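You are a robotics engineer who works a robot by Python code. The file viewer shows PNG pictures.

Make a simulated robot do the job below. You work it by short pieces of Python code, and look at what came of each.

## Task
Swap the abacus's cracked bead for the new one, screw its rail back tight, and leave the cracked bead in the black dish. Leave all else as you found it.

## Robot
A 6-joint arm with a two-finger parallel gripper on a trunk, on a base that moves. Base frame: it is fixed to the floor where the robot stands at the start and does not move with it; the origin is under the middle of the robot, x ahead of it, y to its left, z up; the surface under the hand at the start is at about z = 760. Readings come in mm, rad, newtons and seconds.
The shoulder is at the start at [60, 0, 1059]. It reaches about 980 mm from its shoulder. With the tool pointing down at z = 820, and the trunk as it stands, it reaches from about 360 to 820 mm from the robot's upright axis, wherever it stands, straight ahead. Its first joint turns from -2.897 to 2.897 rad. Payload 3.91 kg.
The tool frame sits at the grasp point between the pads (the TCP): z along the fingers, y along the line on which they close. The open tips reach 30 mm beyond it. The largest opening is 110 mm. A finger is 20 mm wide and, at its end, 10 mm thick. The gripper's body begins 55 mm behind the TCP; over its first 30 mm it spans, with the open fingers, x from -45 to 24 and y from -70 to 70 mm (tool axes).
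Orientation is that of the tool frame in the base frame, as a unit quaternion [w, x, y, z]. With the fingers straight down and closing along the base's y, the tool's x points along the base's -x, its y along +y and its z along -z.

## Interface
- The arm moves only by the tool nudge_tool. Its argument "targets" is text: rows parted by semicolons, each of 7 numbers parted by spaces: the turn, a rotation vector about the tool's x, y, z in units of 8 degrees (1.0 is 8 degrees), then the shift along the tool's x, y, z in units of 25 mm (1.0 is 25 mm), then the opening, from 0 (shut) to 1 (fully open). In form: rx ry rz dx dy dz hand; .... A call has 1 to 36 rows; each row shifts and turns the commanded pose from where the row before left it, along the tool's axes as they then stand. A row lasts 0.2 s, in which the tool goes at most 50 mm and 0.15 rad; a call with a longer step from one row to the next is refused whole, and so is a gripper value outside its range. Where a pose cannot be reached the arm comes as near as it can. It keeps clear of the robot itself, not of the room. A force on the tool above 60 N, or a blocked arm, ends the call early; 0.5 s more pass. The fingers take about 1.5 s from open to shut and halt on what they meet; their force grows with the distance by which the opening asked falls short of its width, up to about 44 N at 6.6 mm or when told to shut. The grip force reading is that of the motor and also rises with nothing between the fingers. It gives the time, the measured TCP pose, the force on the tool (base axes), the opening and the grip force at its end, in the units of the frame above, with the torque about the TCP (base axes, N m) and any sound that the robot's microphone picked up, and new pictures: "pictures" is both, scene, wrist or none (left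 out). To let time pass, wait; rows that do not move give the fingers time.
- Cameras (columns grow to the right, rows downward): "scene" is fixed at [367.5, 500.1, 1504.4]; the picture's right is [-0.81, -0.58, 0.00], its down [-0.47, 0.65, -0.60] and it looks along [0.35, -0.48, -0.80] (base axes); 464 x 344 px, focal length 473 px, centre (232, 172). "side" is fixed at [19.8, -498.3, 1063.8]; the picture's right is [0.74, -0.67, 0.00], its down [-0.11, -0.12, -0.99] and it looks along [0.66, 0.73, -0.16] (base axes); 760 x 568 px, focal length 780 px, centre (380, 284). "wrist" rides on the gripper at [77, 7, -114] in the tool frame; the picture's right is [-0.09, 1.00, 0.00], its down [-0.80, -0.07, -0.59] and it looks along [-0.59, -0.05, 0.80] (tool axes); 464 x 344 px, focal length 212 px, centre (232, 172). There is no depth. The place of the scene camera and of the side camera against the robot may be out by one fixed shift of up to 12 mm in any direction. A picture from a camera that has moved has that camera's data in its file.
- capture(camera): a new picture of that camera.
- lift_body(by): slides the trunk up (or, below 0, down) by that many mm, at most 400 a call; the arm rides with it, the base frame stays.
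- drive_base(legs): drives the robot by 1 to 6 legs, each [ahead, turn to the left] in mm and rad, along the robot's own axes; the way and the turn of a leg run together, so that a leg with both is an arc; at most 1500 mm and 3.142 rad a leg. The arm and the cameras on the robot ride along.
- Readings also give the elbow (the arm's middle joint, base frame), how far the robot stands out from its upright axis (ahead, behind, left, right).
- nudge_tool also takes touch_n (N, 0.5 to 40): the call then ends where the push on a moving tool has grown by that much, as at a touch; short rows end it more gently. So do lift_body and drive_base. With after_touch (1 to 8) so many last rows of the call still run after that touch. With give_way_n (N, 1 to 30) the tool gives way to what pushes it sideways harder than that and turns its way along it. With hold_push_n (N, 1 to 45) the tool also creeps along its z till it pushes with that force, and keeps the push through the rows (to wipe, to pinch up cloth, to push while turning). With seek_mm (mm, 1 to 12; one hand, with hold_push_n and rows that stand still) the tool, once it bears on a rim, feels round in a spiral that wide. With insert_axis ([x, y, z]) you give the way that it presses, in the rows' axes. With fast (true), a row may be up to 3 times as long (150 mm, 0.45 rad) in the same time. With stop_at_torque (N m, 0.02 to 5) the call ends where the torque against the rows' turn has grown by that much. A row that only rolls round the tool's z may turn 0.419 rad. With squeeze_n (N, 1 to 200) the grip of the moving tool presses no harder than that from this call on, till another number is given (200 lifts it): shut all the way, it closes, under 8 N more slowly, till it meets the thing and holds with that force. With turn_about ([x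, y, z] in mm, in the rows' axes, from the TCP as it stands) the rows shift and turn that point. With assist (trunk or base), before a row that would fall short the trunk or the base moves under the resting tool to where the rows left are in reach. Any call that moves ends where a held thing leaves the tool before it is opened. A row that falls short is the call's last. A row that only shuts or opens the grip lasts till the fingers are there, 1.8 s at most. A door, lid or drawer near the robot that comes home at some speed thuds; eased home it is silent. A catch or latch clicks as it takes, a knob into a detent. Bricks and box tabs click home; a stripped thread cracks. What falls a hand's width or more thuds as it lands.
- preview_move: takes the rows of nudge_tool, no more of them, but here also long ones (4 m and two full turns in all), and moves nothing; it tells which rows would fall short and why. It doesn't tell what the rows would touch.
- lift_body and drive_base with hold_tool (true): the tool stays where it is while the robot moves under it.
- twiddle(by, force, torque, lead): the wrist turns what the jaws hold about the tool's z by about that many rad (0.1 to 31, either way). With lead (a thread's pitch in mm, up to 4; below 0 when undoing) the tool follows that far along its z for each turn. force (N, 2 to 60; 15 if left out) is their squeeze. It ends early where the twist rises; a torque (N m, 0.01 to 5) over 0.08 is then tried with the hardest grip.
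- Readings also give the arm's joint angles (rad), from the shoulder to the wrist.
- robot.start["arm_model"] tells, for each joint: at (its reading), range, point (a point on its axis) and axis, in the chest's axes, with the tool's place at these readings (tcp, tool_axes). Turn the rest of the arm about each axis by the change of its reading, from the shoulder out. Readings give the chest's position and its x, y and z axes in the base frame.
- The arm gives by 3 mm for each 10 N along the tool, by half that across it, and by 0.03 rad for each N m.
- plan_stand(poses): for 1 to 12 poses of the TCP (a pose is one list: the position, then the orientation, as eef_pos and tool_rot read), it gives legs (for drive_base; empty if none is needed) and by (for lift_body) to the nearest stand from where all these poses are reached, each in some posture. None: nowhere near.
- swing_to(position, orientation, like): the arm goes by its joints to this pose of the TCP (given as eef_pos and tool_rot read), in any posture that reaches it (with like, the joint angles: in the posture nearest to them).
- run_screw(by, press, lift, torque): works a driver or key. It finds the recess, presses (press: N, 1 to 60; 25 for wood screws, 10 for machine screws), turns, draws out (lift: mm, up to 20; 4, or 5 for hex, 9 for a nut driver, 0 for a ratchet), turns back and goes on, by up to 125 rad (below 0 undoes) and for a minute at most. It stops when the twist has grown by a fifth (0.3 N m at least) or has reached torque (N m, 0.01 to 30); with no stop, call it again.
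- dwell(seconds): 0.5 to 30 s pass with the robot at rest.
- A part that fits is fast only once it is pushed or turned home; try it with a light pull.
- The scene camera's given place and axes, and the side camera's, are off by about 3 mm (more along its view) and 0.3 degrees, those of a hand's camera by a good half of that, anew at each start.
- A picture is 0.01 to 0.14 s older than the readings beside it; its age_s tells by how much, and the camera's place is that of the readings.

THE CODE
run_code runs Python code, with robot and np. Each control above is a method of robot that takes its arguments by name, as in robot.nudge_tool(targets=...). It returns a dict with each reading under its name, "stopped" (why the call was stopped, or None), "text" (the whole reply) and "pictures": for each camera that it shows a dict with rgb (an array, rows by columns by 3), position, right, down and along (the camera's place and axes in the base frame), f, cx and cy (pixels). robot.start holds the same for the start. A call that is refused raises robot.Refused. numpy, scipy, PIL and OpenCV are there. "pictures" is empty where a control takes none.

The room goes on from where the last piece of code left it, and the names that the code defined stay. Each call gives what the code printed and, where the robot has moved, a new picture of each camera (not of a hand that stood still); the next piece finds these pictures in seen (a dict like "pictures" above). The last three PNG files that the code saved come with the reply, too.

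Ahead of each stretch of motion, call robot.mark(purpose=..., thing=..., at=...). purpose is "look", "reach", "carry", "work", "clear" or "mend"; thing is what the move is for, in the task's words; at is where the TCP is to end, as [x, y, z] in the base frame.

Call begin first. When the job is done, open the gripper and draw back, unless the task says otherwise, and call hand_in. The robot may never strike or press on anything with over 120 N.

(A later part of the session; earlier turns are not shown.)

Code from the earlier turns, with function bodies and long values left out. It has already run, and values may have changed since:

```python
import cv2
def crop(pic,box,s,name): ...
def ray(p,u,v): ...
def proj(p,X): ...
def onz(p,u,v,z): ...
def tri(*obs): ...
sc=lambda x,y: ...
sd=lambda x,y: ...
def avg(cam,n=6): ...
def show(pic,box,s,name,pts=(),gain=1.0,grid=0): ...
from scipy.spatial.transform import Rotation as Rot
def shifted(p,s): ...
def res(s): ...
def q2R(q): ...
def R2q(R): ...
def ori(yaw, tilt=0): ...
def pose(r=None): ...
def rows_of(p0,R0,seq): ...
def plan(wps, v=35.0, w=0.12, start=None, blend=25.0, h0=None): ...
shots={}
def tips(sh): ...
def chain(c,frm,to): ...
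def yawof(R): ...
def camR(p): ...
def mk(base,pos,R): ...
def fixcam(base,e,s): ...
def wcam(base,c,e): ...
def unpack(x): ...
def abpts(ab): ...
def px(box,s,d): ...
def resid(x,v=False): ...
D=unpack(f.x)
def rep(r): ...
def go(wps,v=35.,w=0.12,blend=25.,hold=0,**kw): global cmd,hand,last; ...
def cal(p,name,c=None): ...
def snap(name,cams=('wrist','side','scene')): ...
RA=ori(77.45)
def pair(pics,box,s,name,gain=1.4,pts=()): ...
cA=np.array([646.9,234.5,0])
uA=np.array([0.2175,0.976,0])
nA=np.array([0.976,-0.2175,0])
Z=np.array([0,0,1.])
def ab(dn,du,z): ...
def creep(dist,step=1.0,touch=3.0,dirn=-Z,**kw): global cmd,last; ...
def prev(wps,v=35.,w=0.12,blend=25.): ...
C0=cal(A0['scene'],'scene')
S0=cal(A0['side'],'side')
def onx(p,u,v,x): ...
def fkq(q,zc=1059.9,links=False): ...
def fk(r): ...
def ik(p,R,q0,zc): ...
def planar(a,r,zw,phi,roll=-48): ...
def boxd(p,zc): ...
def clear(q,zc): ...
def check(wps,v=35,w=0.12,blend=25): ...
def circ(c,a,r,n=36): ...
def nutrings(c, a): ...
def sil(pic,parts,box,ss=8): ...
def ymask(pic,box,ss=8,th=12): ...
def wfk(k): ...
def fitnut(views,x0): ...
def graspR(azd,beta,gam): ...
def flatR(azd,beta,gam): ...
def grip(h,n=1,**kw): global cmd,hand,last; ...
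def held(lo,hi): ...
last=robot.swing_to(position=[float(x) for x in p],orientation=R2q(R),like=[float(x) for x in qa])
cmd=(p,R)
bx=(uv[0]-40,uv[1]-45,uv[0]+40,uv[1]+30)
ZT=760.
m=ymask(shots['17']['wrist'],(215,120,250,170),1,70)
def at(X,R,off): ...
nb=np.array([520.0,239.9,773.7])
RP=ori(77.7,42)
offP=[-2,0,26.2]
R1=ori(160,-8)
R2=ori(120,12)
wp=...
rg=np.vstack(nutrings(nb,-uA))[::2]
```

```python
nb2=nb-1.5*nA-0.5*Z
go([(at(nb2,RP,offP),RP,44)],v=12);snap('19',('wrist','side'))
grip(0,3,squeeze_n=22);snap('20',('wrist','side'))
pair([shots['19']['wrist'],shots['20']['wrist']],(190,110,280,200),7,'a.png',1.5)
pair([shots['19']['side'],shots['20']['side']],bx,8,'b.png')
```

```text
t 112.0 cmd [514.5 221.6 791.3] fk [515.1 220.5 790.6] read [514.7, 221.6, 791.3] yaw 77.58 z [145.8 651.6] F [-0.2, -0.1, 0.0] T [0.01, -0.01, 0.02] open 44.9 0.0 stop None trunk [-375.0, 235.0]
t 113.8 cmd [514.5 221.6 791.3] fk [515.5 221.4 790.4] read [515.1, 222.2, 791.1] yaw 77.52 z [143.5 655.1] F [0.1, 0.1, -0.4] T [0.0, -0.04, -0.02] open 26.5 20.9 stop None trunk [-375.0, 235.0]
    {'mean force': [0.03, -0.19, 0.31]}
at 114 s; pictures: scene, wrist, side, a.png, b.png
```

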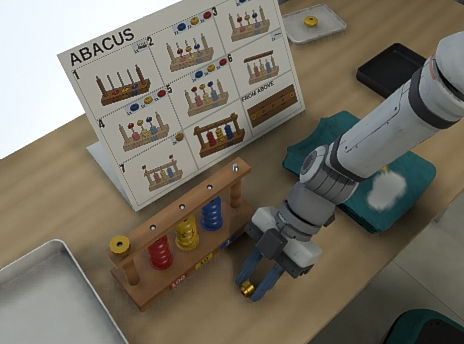

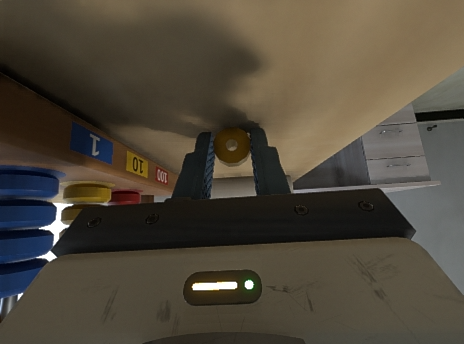

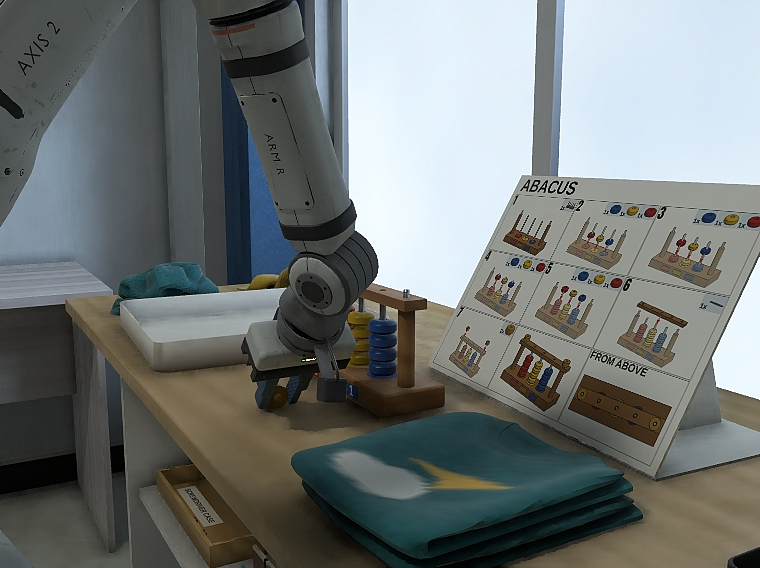

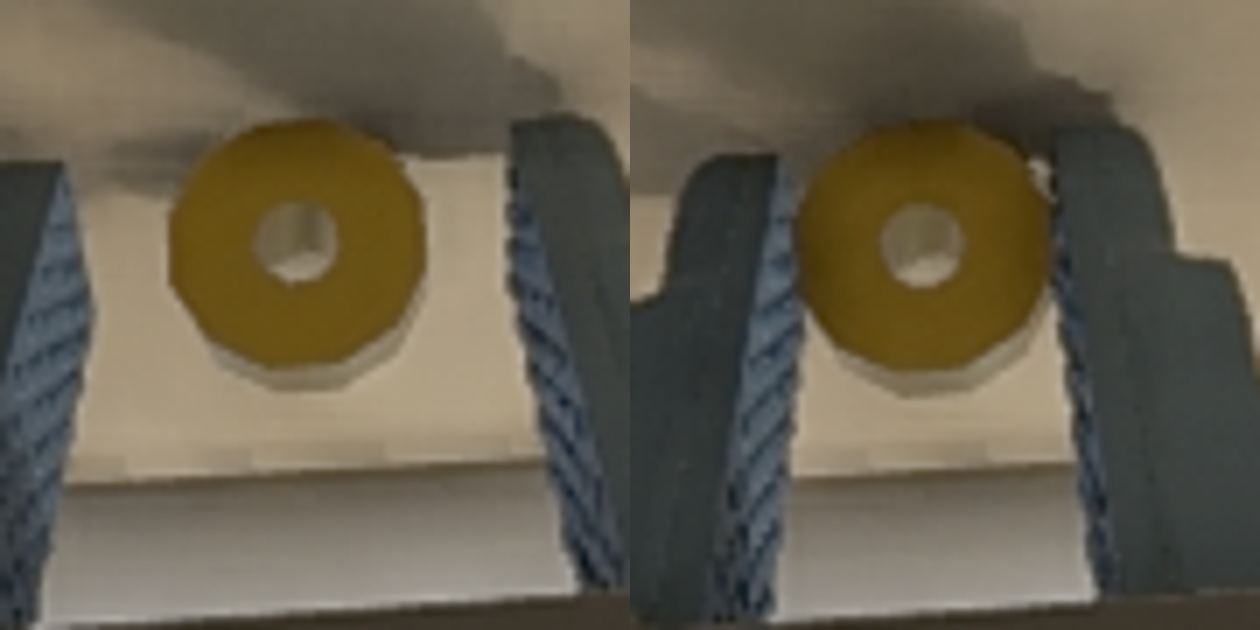

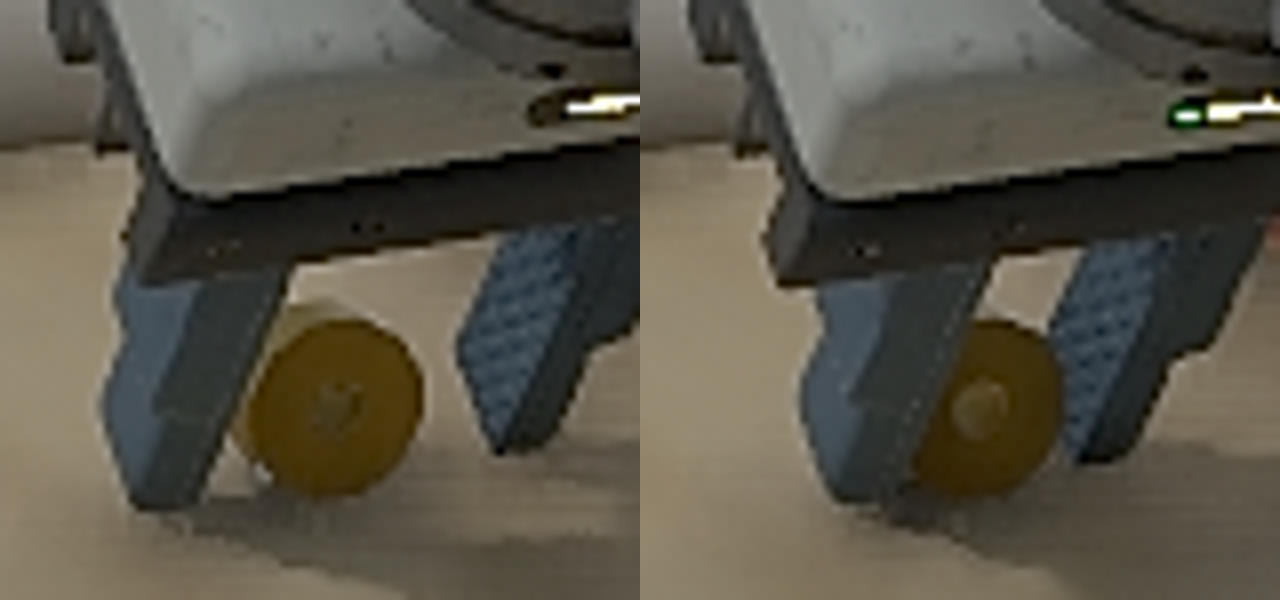

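```python
offP=[-2.8,0,25.3];RS=ori(77.7,-48);nR=ab(-120,-95,ZT+10)
wp=[(at(nb2+8*Z,ori(77.7,40),offP),ori(77.7,40),0)]+[(at(nb2+(nR-nb2)*s+10*Z,ori(77.7,40-88*s),offP),ori(77.7,40-88*s),0) for s in(.25,.5,.75,1)]+[(at(nR+2.5*Z,RS,offP),RS,0)]
assert prev(wp,v=15,blend=5)
go(wp,v=15,blend=5);held(25,28)
creep(5,0.5,2.5);snap('21',('wrist','side'))
def sbox(X,a=40,b=45,c=30):
    uv=proj(S0,X).astype(int);return (uv[0]-a,uv[1]-b,uv[0]+a,uv[1]+c)
pair([shots['20']['wrist'],shots['21']['wrist']],(190,110,280,200),7,'a.png',1.5)
show(shots['21']['side'],sbox(nR),10,'b.png',gain=1.5)
```

```text
16 every row is in reach
t 117.4 cmd [512.7 184.4 791.5] fk [513.8 183.7 791.4] read [512.8, 184.5, 792.0] yaw 77.34 z [-157.6 -724.8] F [-0.6, -0.2, -0.6] T [-0.04, -0.01, 0.02] open 26.5 21.2 stop None trunk [-375.0, 235.0]
t 119.5 cmd [513.4 185.  788.9] fk [513.4 185.  788.9] read [512.8, 185.2, 789.7] yaw 77.40 z [-158.3 -724.4] F [-0.8, -0.6, 0.7] T [-0.05, 0.0, -0.02] open 26.5 20.5 stop stopped in row 8: the force on the tool changed by as much as was asked; the commanded pose now lies on the row's line, as far along as the tool got trunk [-375.0, 235.0]
    {'stopped in row 8': "the force on the tool changed by as much as was asked; the commanded pose now lies on the row's line, as far along as the tool got"}
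at 120 s; pictures: scene, wrist, side, a.png, b.png
```

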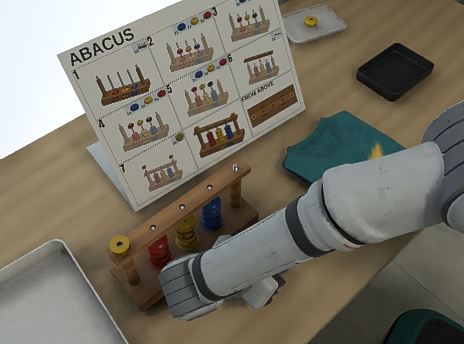

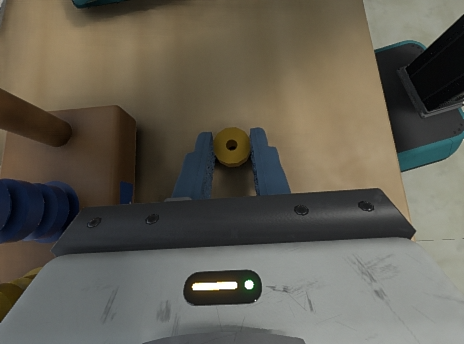

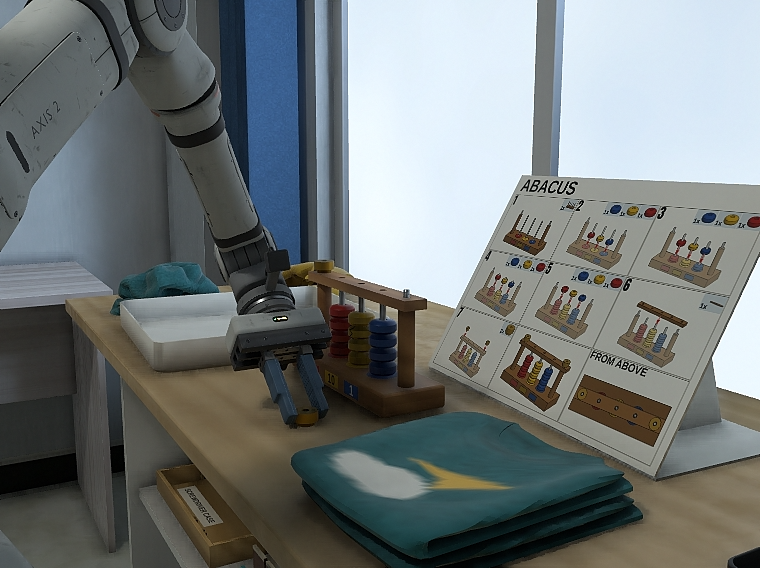

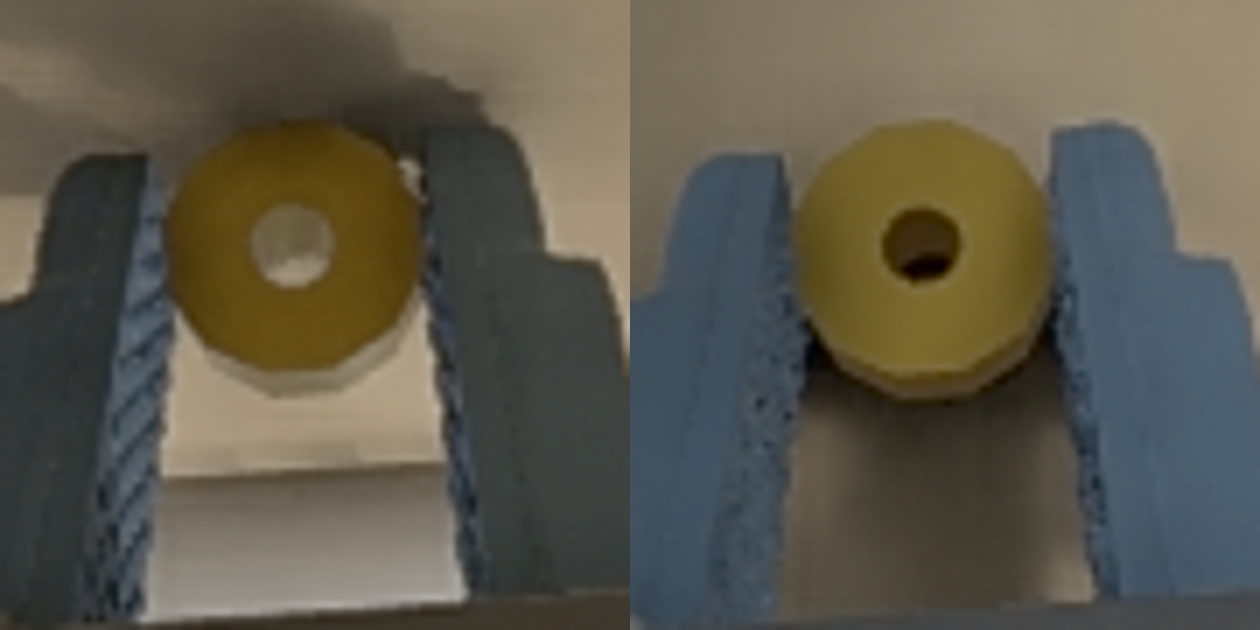

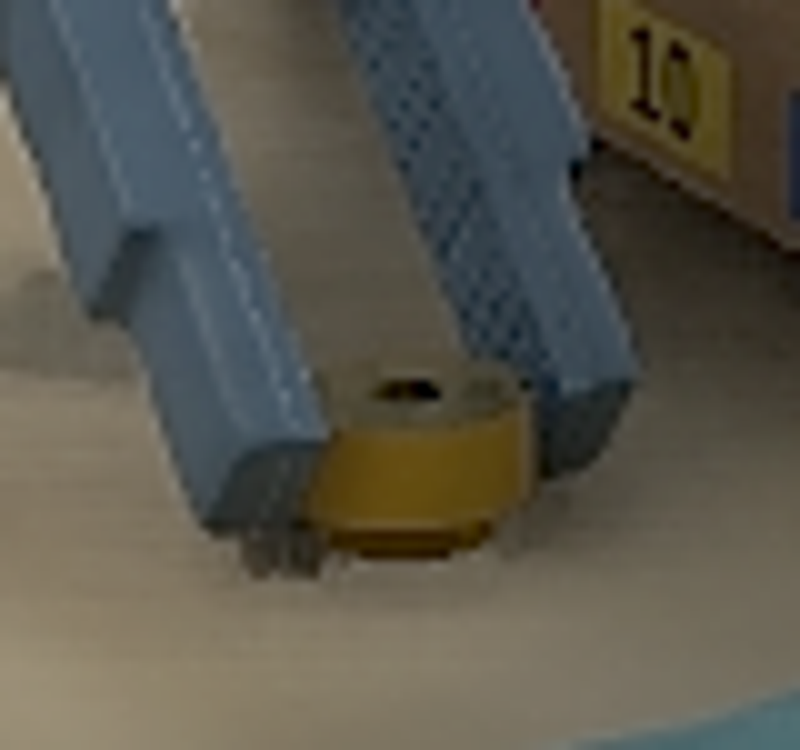

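```python
robot.mark(purpose='clear',thing='right thumb nut',at=list(cmd[0]+30*Z))
grip(42)
nL=np.array([670.4,339.8,0])
wp=[(cmd[0]+30*Z,ori(77.6,-44),42),(ab(-115,20,955),ori(77.5,-8),42),(nL+965*Z,RA,42),(nL+950*Z,RA,42)]
assert prev(wp)
robot.mark(purpose='reach',thing='left thumb nut of the rail',at=list(nL+928*Z))
go(wp,blend=18);snap('22')
def hole(pic,X,r=8,frac=0.5):
    # centre of the dark hole nearest to the projection of X
    uv=proj(pic,X);b=np.array([int(uv[0])-r,int(uv[1])-r,int(uv[0])+r+1,int(uv[1])+r+1]);ss=8
    a=cv2.resize(pic['rgb'][b[1]:b[3],b[0]:b[2],0].astype(np.float32),None,fx=ss,fy=ss,interpolation=cv2.INTER_CUBIC)
    bg=np.median(np.r_[a[0],a[-1],a[:,0],a[:,-1]]);m=(a<a.min()+(1-frac)*(bg-a.min())).astype(np.uint8)
    n,l,st,ce=cv2.connectedComponentsWithStats(m);k=1+np.argmax(st[1:,4]);ys,xs=np.nonzero(l==k)
    h=cv2.convexHull(np.c_[xs,ys].astype(np.int32));M=cv2.moments(h)
    return b[:2]+(np.array([M['m10'],M['m01']])/M['m00']+.5)/ss
W=wfk('22');uv=hole(W,nL+911*Z);print(uv,onz(W,*uv,911),onz(shots['22']['wrist'],*uv,911))
show(W,(180,90,290,190),9,'a.png',np.vstack(nutrings(nL+905*Z,Z))[:36:2],1.3)
show(shots['22']['side'],sbox(nL+905*Z),12,'b.png',[nL+911*Z,fk(last)[0]-30*Z],1.4)
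```

```text
t 120.2 cmd [513.4 185.  788.9] fk [513.7 185.2 789. ] read [513.0, 185.3, 789.3] yaw 77.40 z [-157.8 -724. ] F [-0.2, 0.2, 0.5] T [0.01, -0.01, -0.01] open 41.6 0.1 stop None trunk [-375.0, 235.0]
    {'mean force': [-0.28, -0.36, 0.42]}
13 every row is in reach
t 123.1 cmd [670.4 339.8 950. ] fk [670.  339.8 948.7] read [669.6, 338.6, 948.9] yaw 77.56 z [-3.   0.5] F [0.4, -1.6, 0.2] T [0.0, 0.0, -0.01] open 41.6 0.0 stop None trunk [-375.0, 235.0]
[230.63  135.784] [670.515 338.151 911.   ] [671.22  338.745 911.   ]
at 123 s; pictures: scene, wrist, side, a.png, b.png
```

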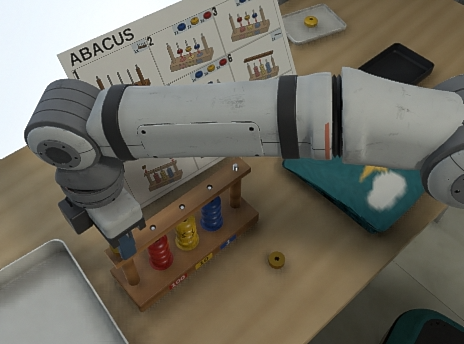

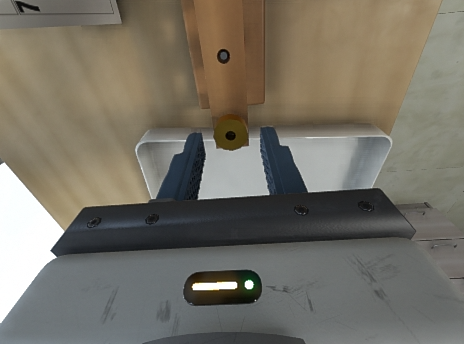

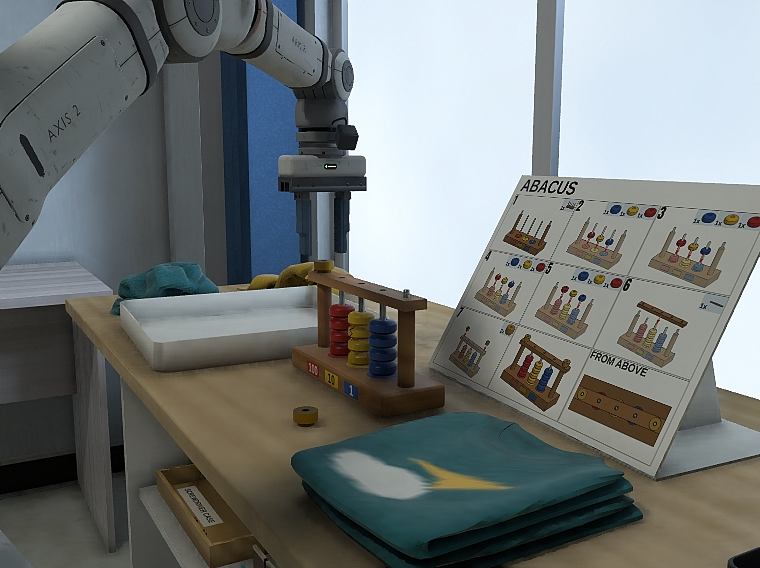

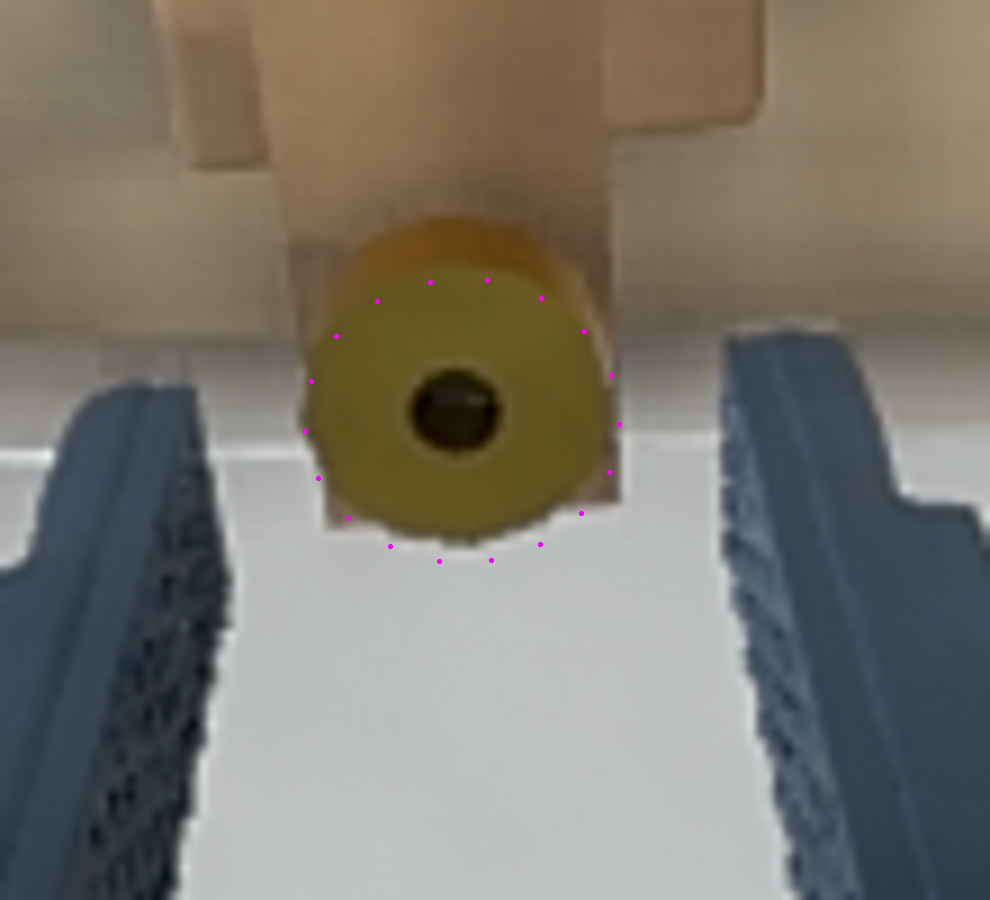

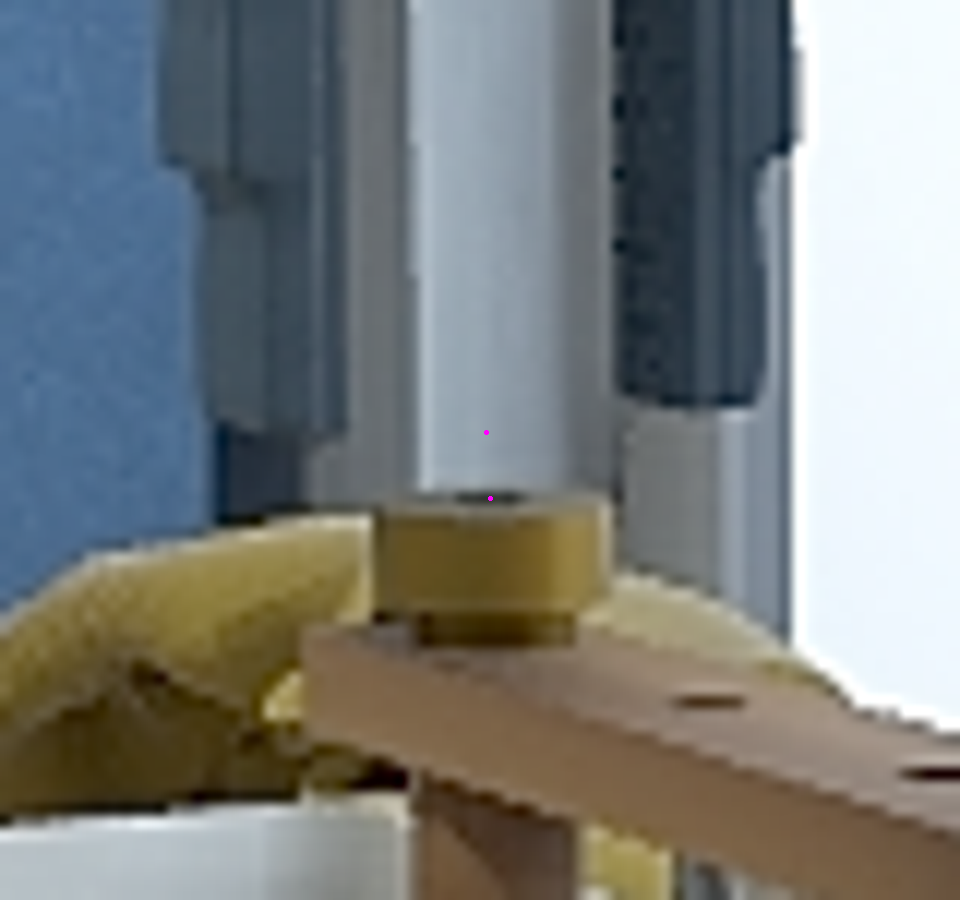

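```python
nL=np.array([671.0,339.1,0])
go([(nL+927.8*Z,RA,42)],v=12);snap('23',('wrist','side'))
def intool(k,uv,z):
    w=wcam(shots[k]['wrist'],(np.zeros(3),Rot.identity()),D['ew']);return onz(w,*uv,z)
uv=hole(wfk('23'),nL+911*Z);o=intool('23',uv,16.8);print(uv,o)
assert np.linalg.norm(o[:2])<1.5
robot.mark(purpose='work',thing='left thumb nut: unscrew',at=list(nL+936*Z))
last=robot.twiddle(by=-31,force=20,torque=0.5,lead=-1.0);cmd=fk(last);rep(last);snap('24')
pair([shots['23']['side'],shots['24']['side']],sbox(nL+905*Z),8,'a.png')
pair([shots['23']['wrist'],shots['24']['wrist']],(190,110,280,200),7,'b.png')
```

```text
t 124.4 cmd [671.  339.1 927.8] fk [670.1 339.9 927.5] read [670.2, 340.1, 928.5] yaw 77.56 z [-1.2  1.5] F [-0.4, 0.0, -0.5] T [0.01, 0.05, 0.0] open 41.6 0.0 stop None trunk [-375.0, 235.0]
[230.97  149.945] [ 0.985 -0.647 16.8  ]
t 183.7 cmd [672.8 341.  933.6] fk [672.8 341.  933.6] read [672.5, 341.2, 933.5] yaw 178.02 z [  0.2 -11.2] F [0.0, -1.0, -0.6] T [0.01, -0.03, -0.01] open 42.2 0.1 stop None trunk [-375.0, 235.0]
    {'mean force': [-0.66, -0.51, -1.96], 'fingers rolled': -23.736, 'strokes': 9}
at 184 s; pictures: scene, wrist, side, a.png, b.png
```

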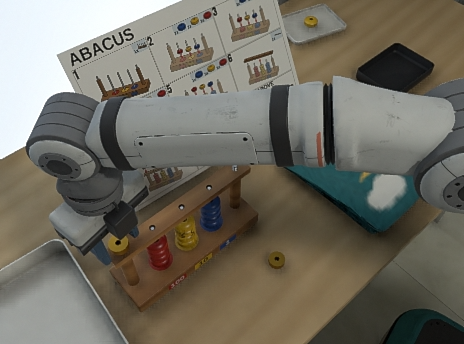

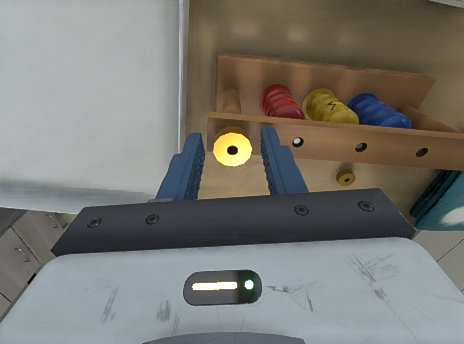

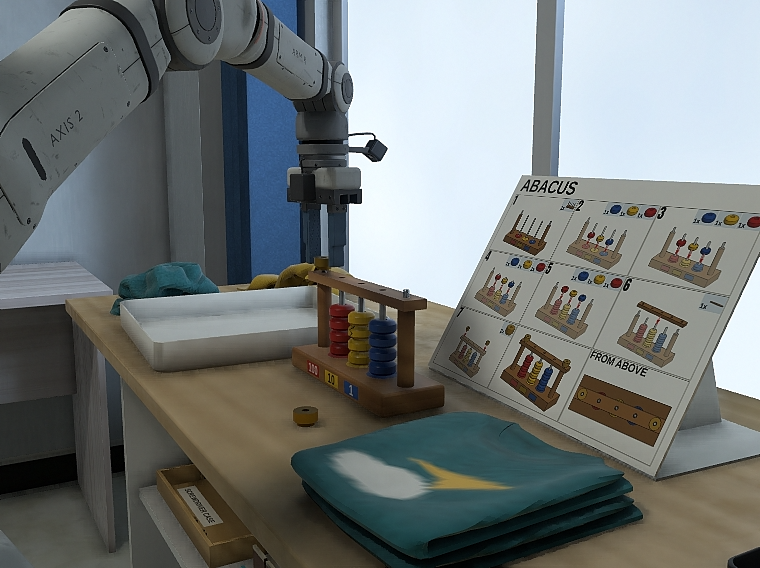

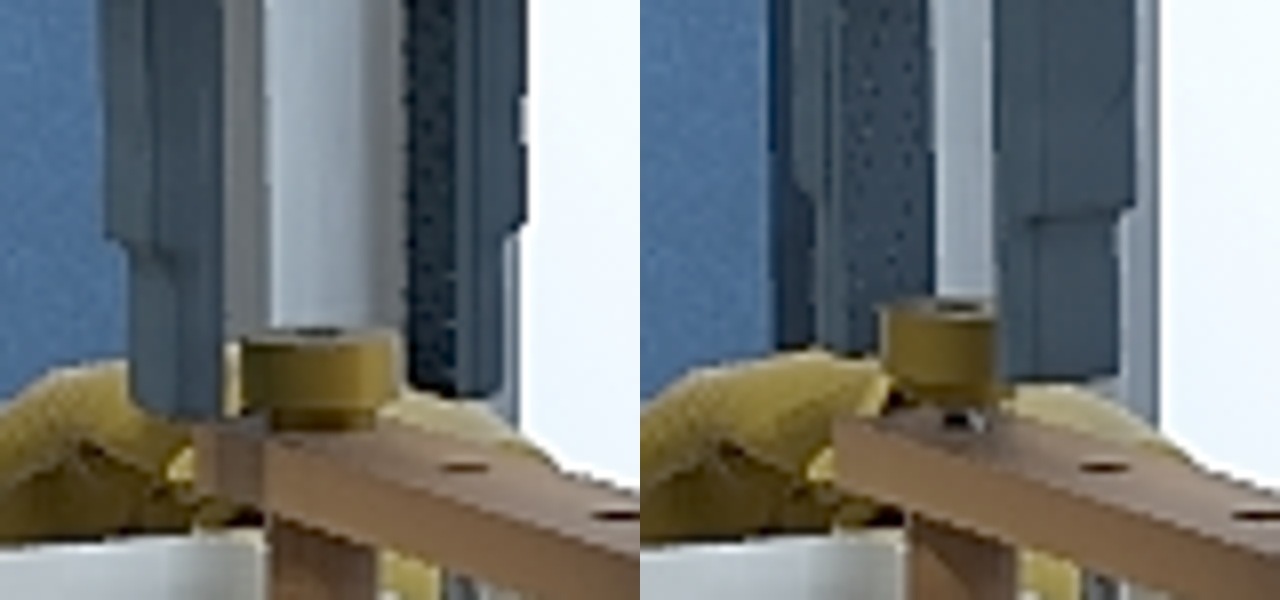

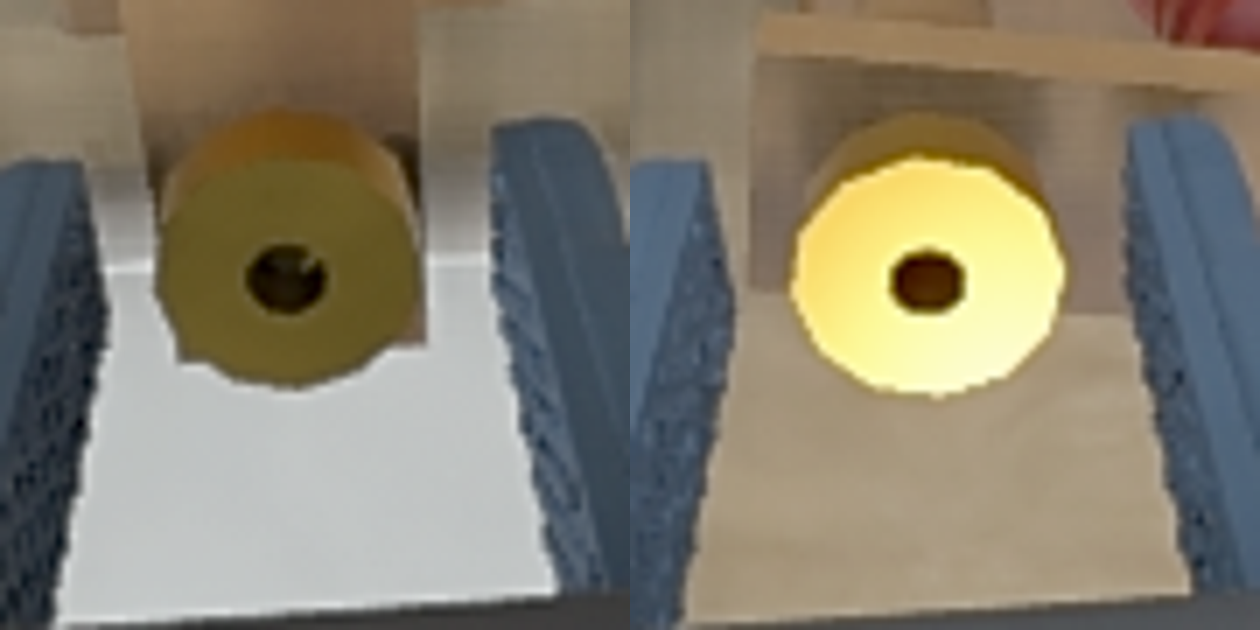

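```python
last=robot.twiddle(by=-12,force=20,lead=-1.0);cmd=fk(last);rep(last);snap('25')
pair([shots['24']['side'],shots['25']['side']],sbox(nL+905*Z),8,'a.png')
pair([shots['24']['wrist'],shots['25']['wrist']],(190,110,280,200),7,'b.png')
```

```text
t 195.2 cmd [671.6 340.6 938.2] fk [671.6 340.6 938.2] read [672.4, 341.2, 938.9] yaw 178.06 z [ -2.  -11.3] F [-0.3, 1.0, 0.1] T [0.04, 0.03, 0.01] open 27.2 16.8 stop it has come off its thread and is still held trunk [-375.0, 235.0]
    {'fingers rolled': -3.142, 'strokes': 2}
at 195 s; pictures: scene, wrist, side, a.png, b.png
```

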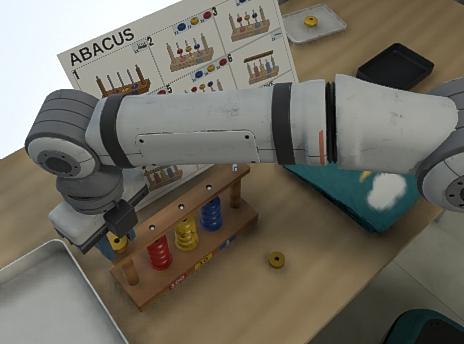

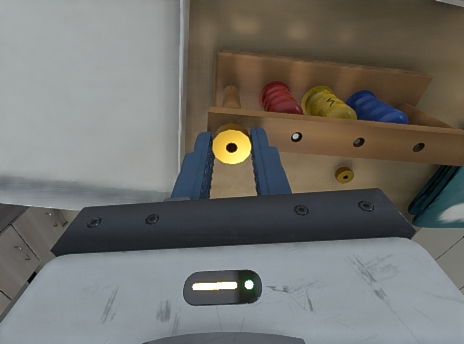

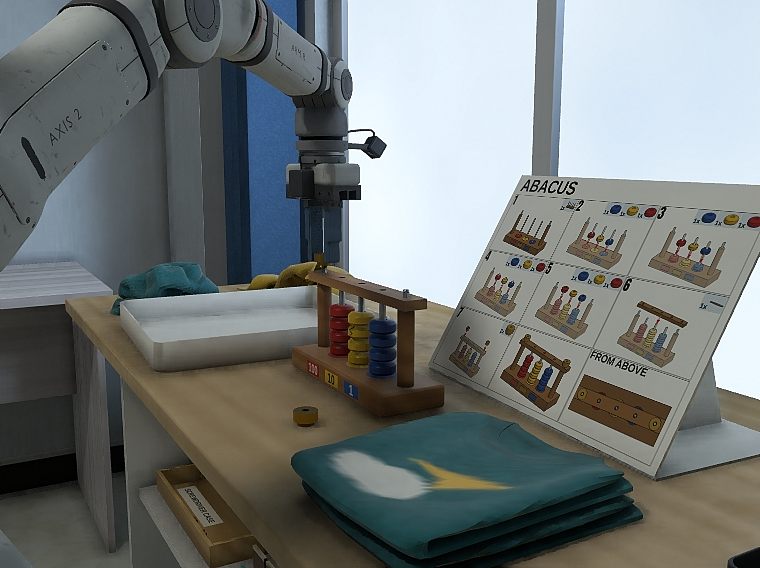

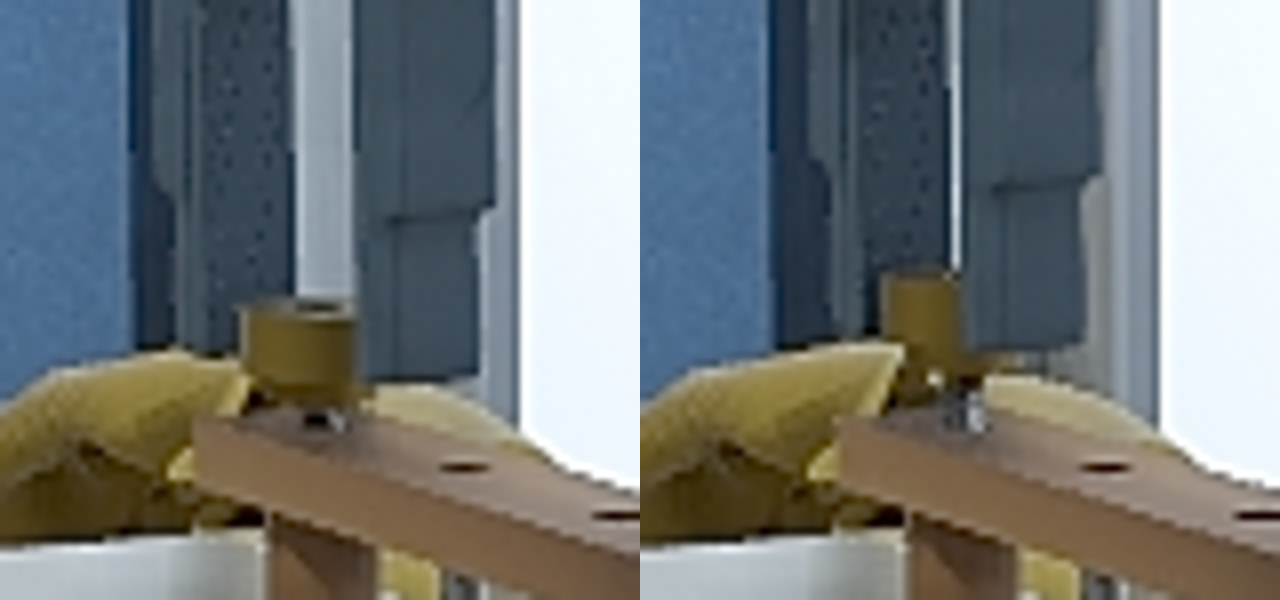

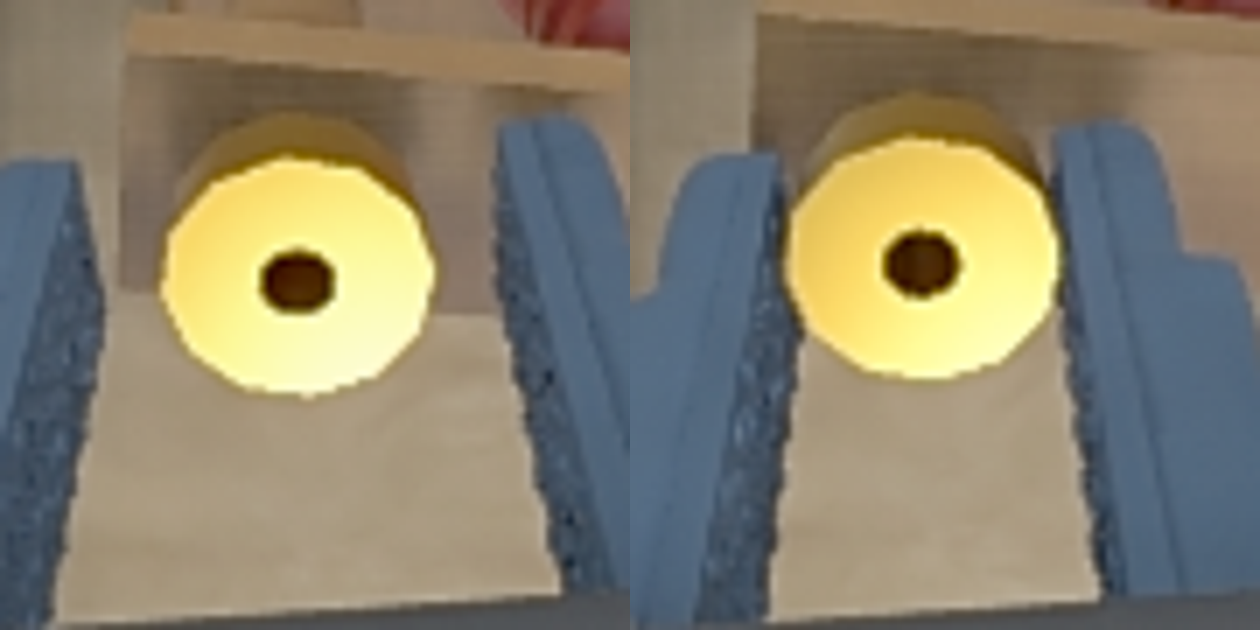

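```python
grip(0,4);snap('26',('wrist','side'))
pair([shots['25']['side'],shots['26']['side']],sbox(nL+905*Z),8,'a.png')
pair([shots['25']['wrist'],shots['26']['wrist']],(190,110,280,200),7,'b.png')
```

```text
t 196.1 cmd [671.6 340.6 938.2] fk [671.3 340.4 938.5] read [672.1, 340.8, 938.7] yaw 178.07 z [ -1.2 -10.8] F [0.4, 0.5, -0.6] T [-0.02, 0.0, -0.02] open 27.4 21.4 stop None trunk [-375.0, 235.0]
    {'mean force': [0.2, -0.02, -0.55]}
at 196 s; pictures: scene, wrist, side, a.png, b.png
```

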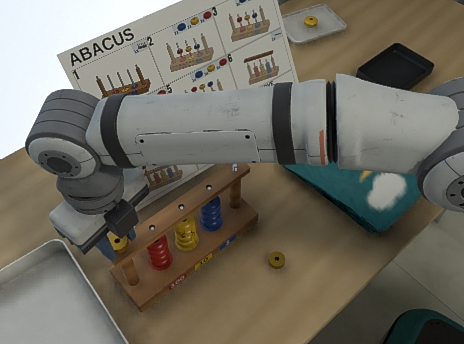

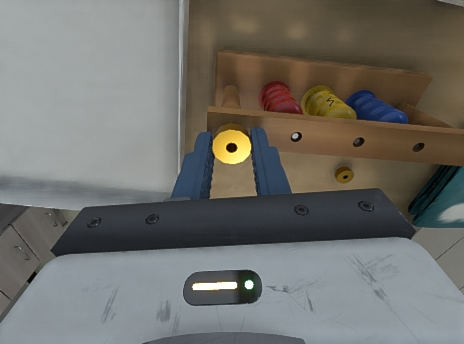

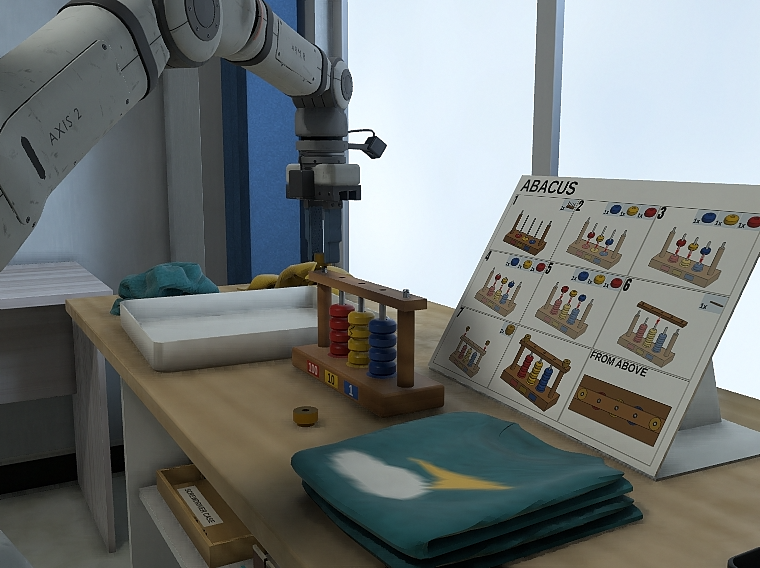

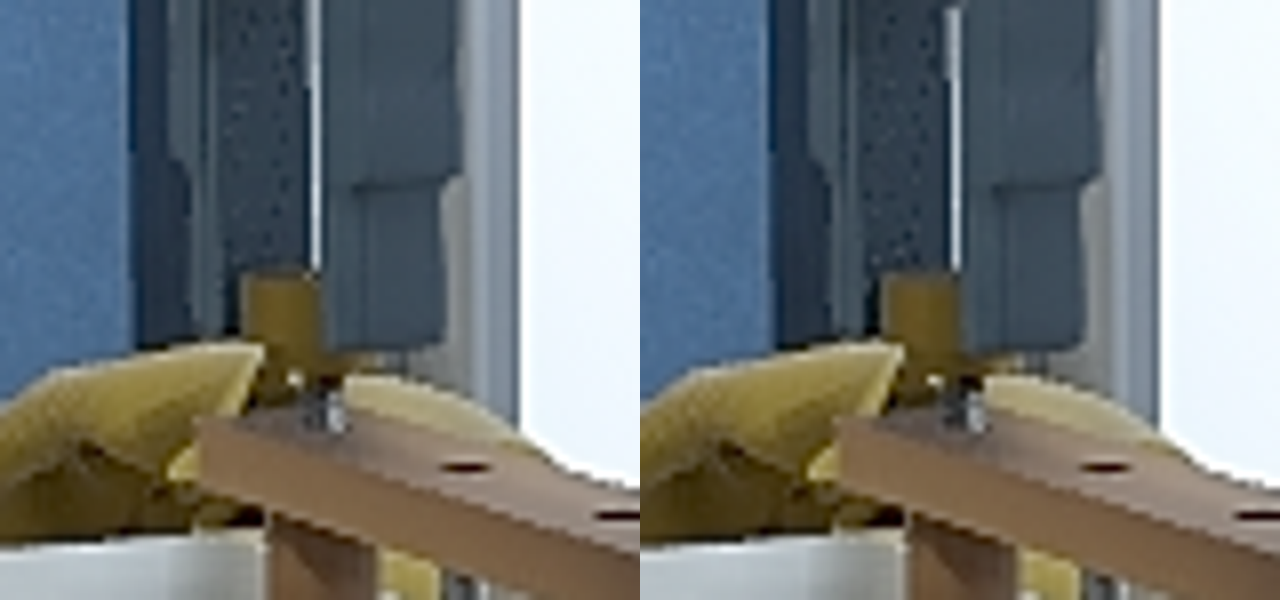

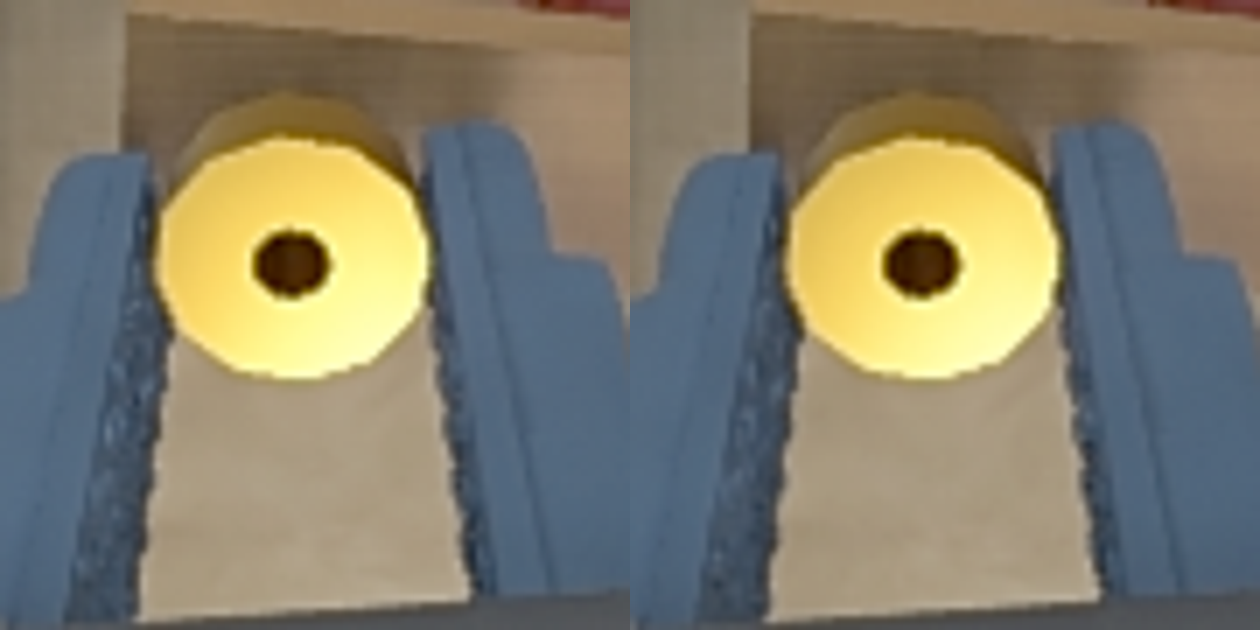

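```python
def toab(X): d=np.array(X)-cA;return np.array([d@nA,d@uA,X[2]]).round(1)
print('tray corner',toab(onz(S0,160,371,760)),toab(onz(S0,160,342,800)),toab(onz(C0,128,343,800)))
pL=ab(-115,232,800)
robot.mark(purpose='carry',thing='left thumb nut to the white tray',at=list(pL))
go([(cmd[0]+10*Z,cmd[1],0)],v=2.5);held(25,28);snap('27',('wrist','side'))
pair([shots['26']['side'],shots['27']['side']],sbox(nL+905*Z),8,'a.png')
pair([shots['26']['wrist'],shots['27']['wrist']],(190,110,280,200),7,'b.png')
```

```text
tray corner [-206.3  201.2  760. ] [-203.7  204.3  800. ] [-78.9 170.2 800. ]
t 197.7 cmd [671.6 340.6 948.2] fk [671.2 340.4 950.2] read [670.3, 340.8, 949.4] yaw 178.17 z [ -1.1 -10.9] F [-0.5, 0.0, -0.7] T [-0.02, 0.03, -0.01] open 27.4 21.8 stop None trunk [-375.0, 235.0]
at 198 s; pictures: scene, wrist, side, a.png, b.png
```

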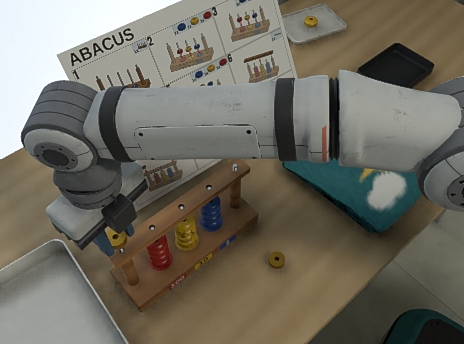

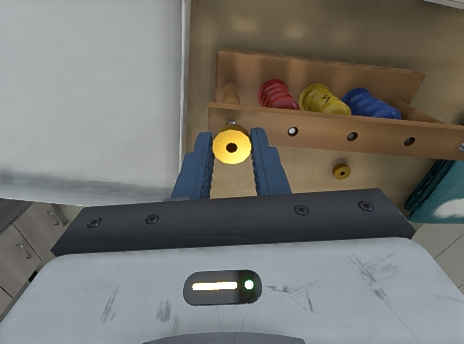

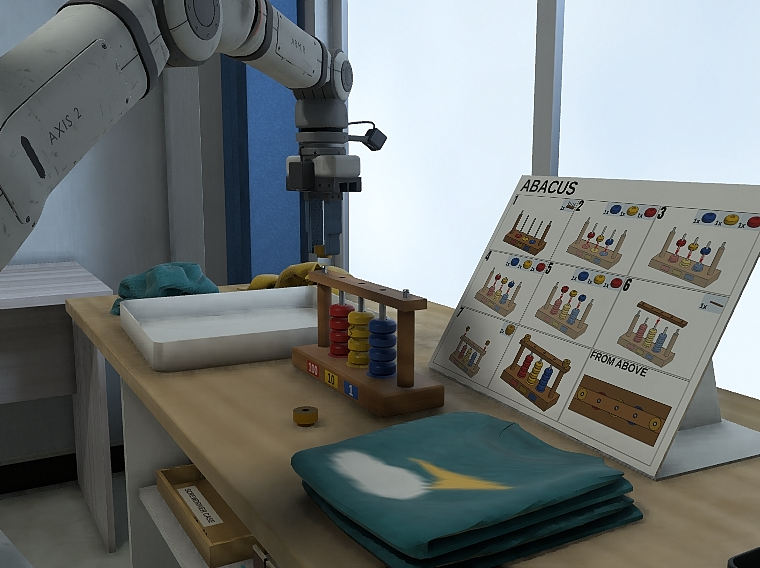

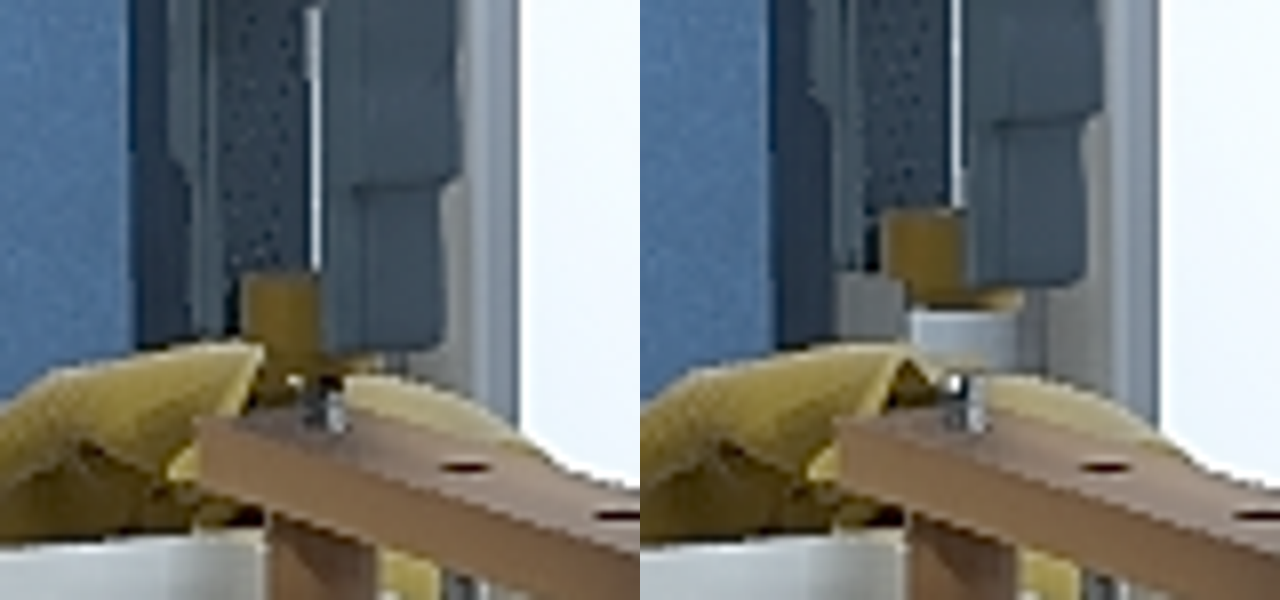

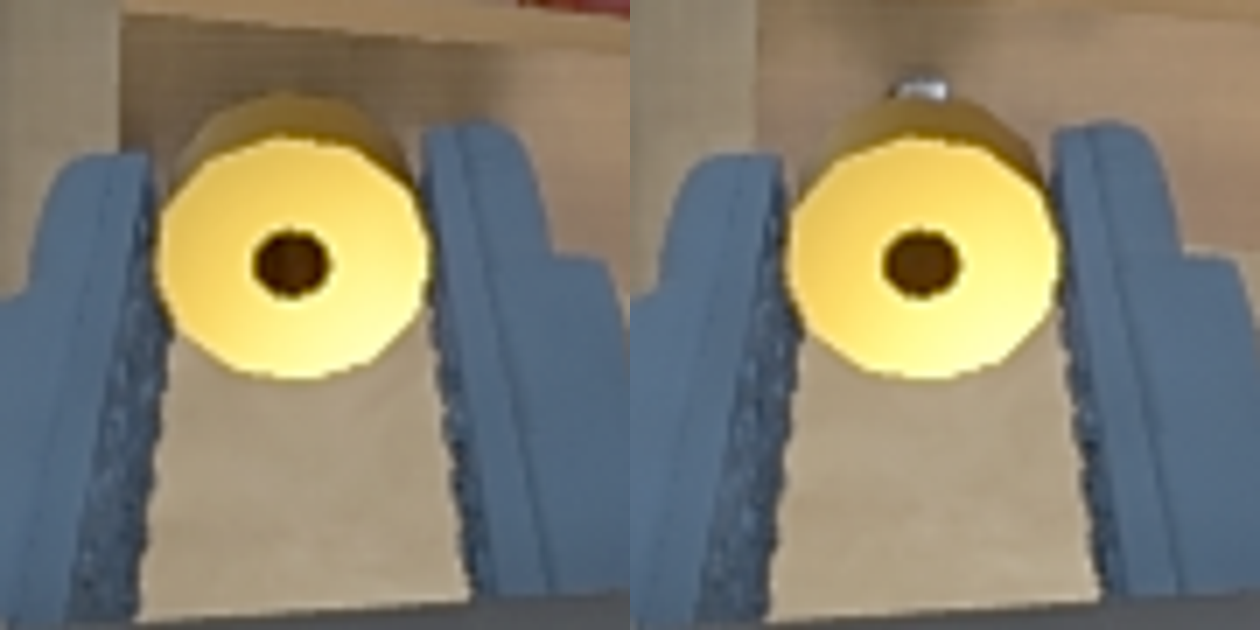

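```python
pL=ab(-115,235,797)
wp=[(ab(-30,160,950),ori(172),0),(ab(-95,225,930),ori(150),0),(pL+45*Z,ori(112),0),(pL+6*Z,ori(110),0)]
assert prev(wp,v=20,w=.09,blend=15)
go(wp,v=20,w=.09,blend=15);held(25,28)
creep(11,0.7,2.5);snap('28',('wrist','side'))
show(shots['28']['wrist'],(100,60,360,200),4,'a.png')
```

```text
20 every row is in reach
t 202.2 cmd [585.8 488.9 803. ] fk [585.2 488.4 802.5] read [584.6, 488.9, 804.0] yaw 110.25 z [-2.9 -0.3] F [0.3, 0.3, -0.1] T [0.0, -0.01, -0.05] open 27.4 22.0 stop None trunk [-375.0, 235.0]
t 204.8 cmd [585.5 488.7 798.2] fk [585.5 488.7 798.2] read [586.0, 488.1, 799.2] yaw 110.25 z [-3.6 -1. ] F [-0.7, 0.2, 0.7] T [-0.03, 0.02, 0.0] open 27.4 21.5 stop stopped in row 11: the force on the tool changed by as much as was asked; the commanded pose now lies on the row's line, as far along as the tool got trunk [-375.0, 235.0]
    {'stopped in row 11': "the force on the tool changed by as much as was asked; the commanded pose now lies on the row's line, as far along as the tool got"}
at 205 s; pictures: scene, wrist, side, a.png
```

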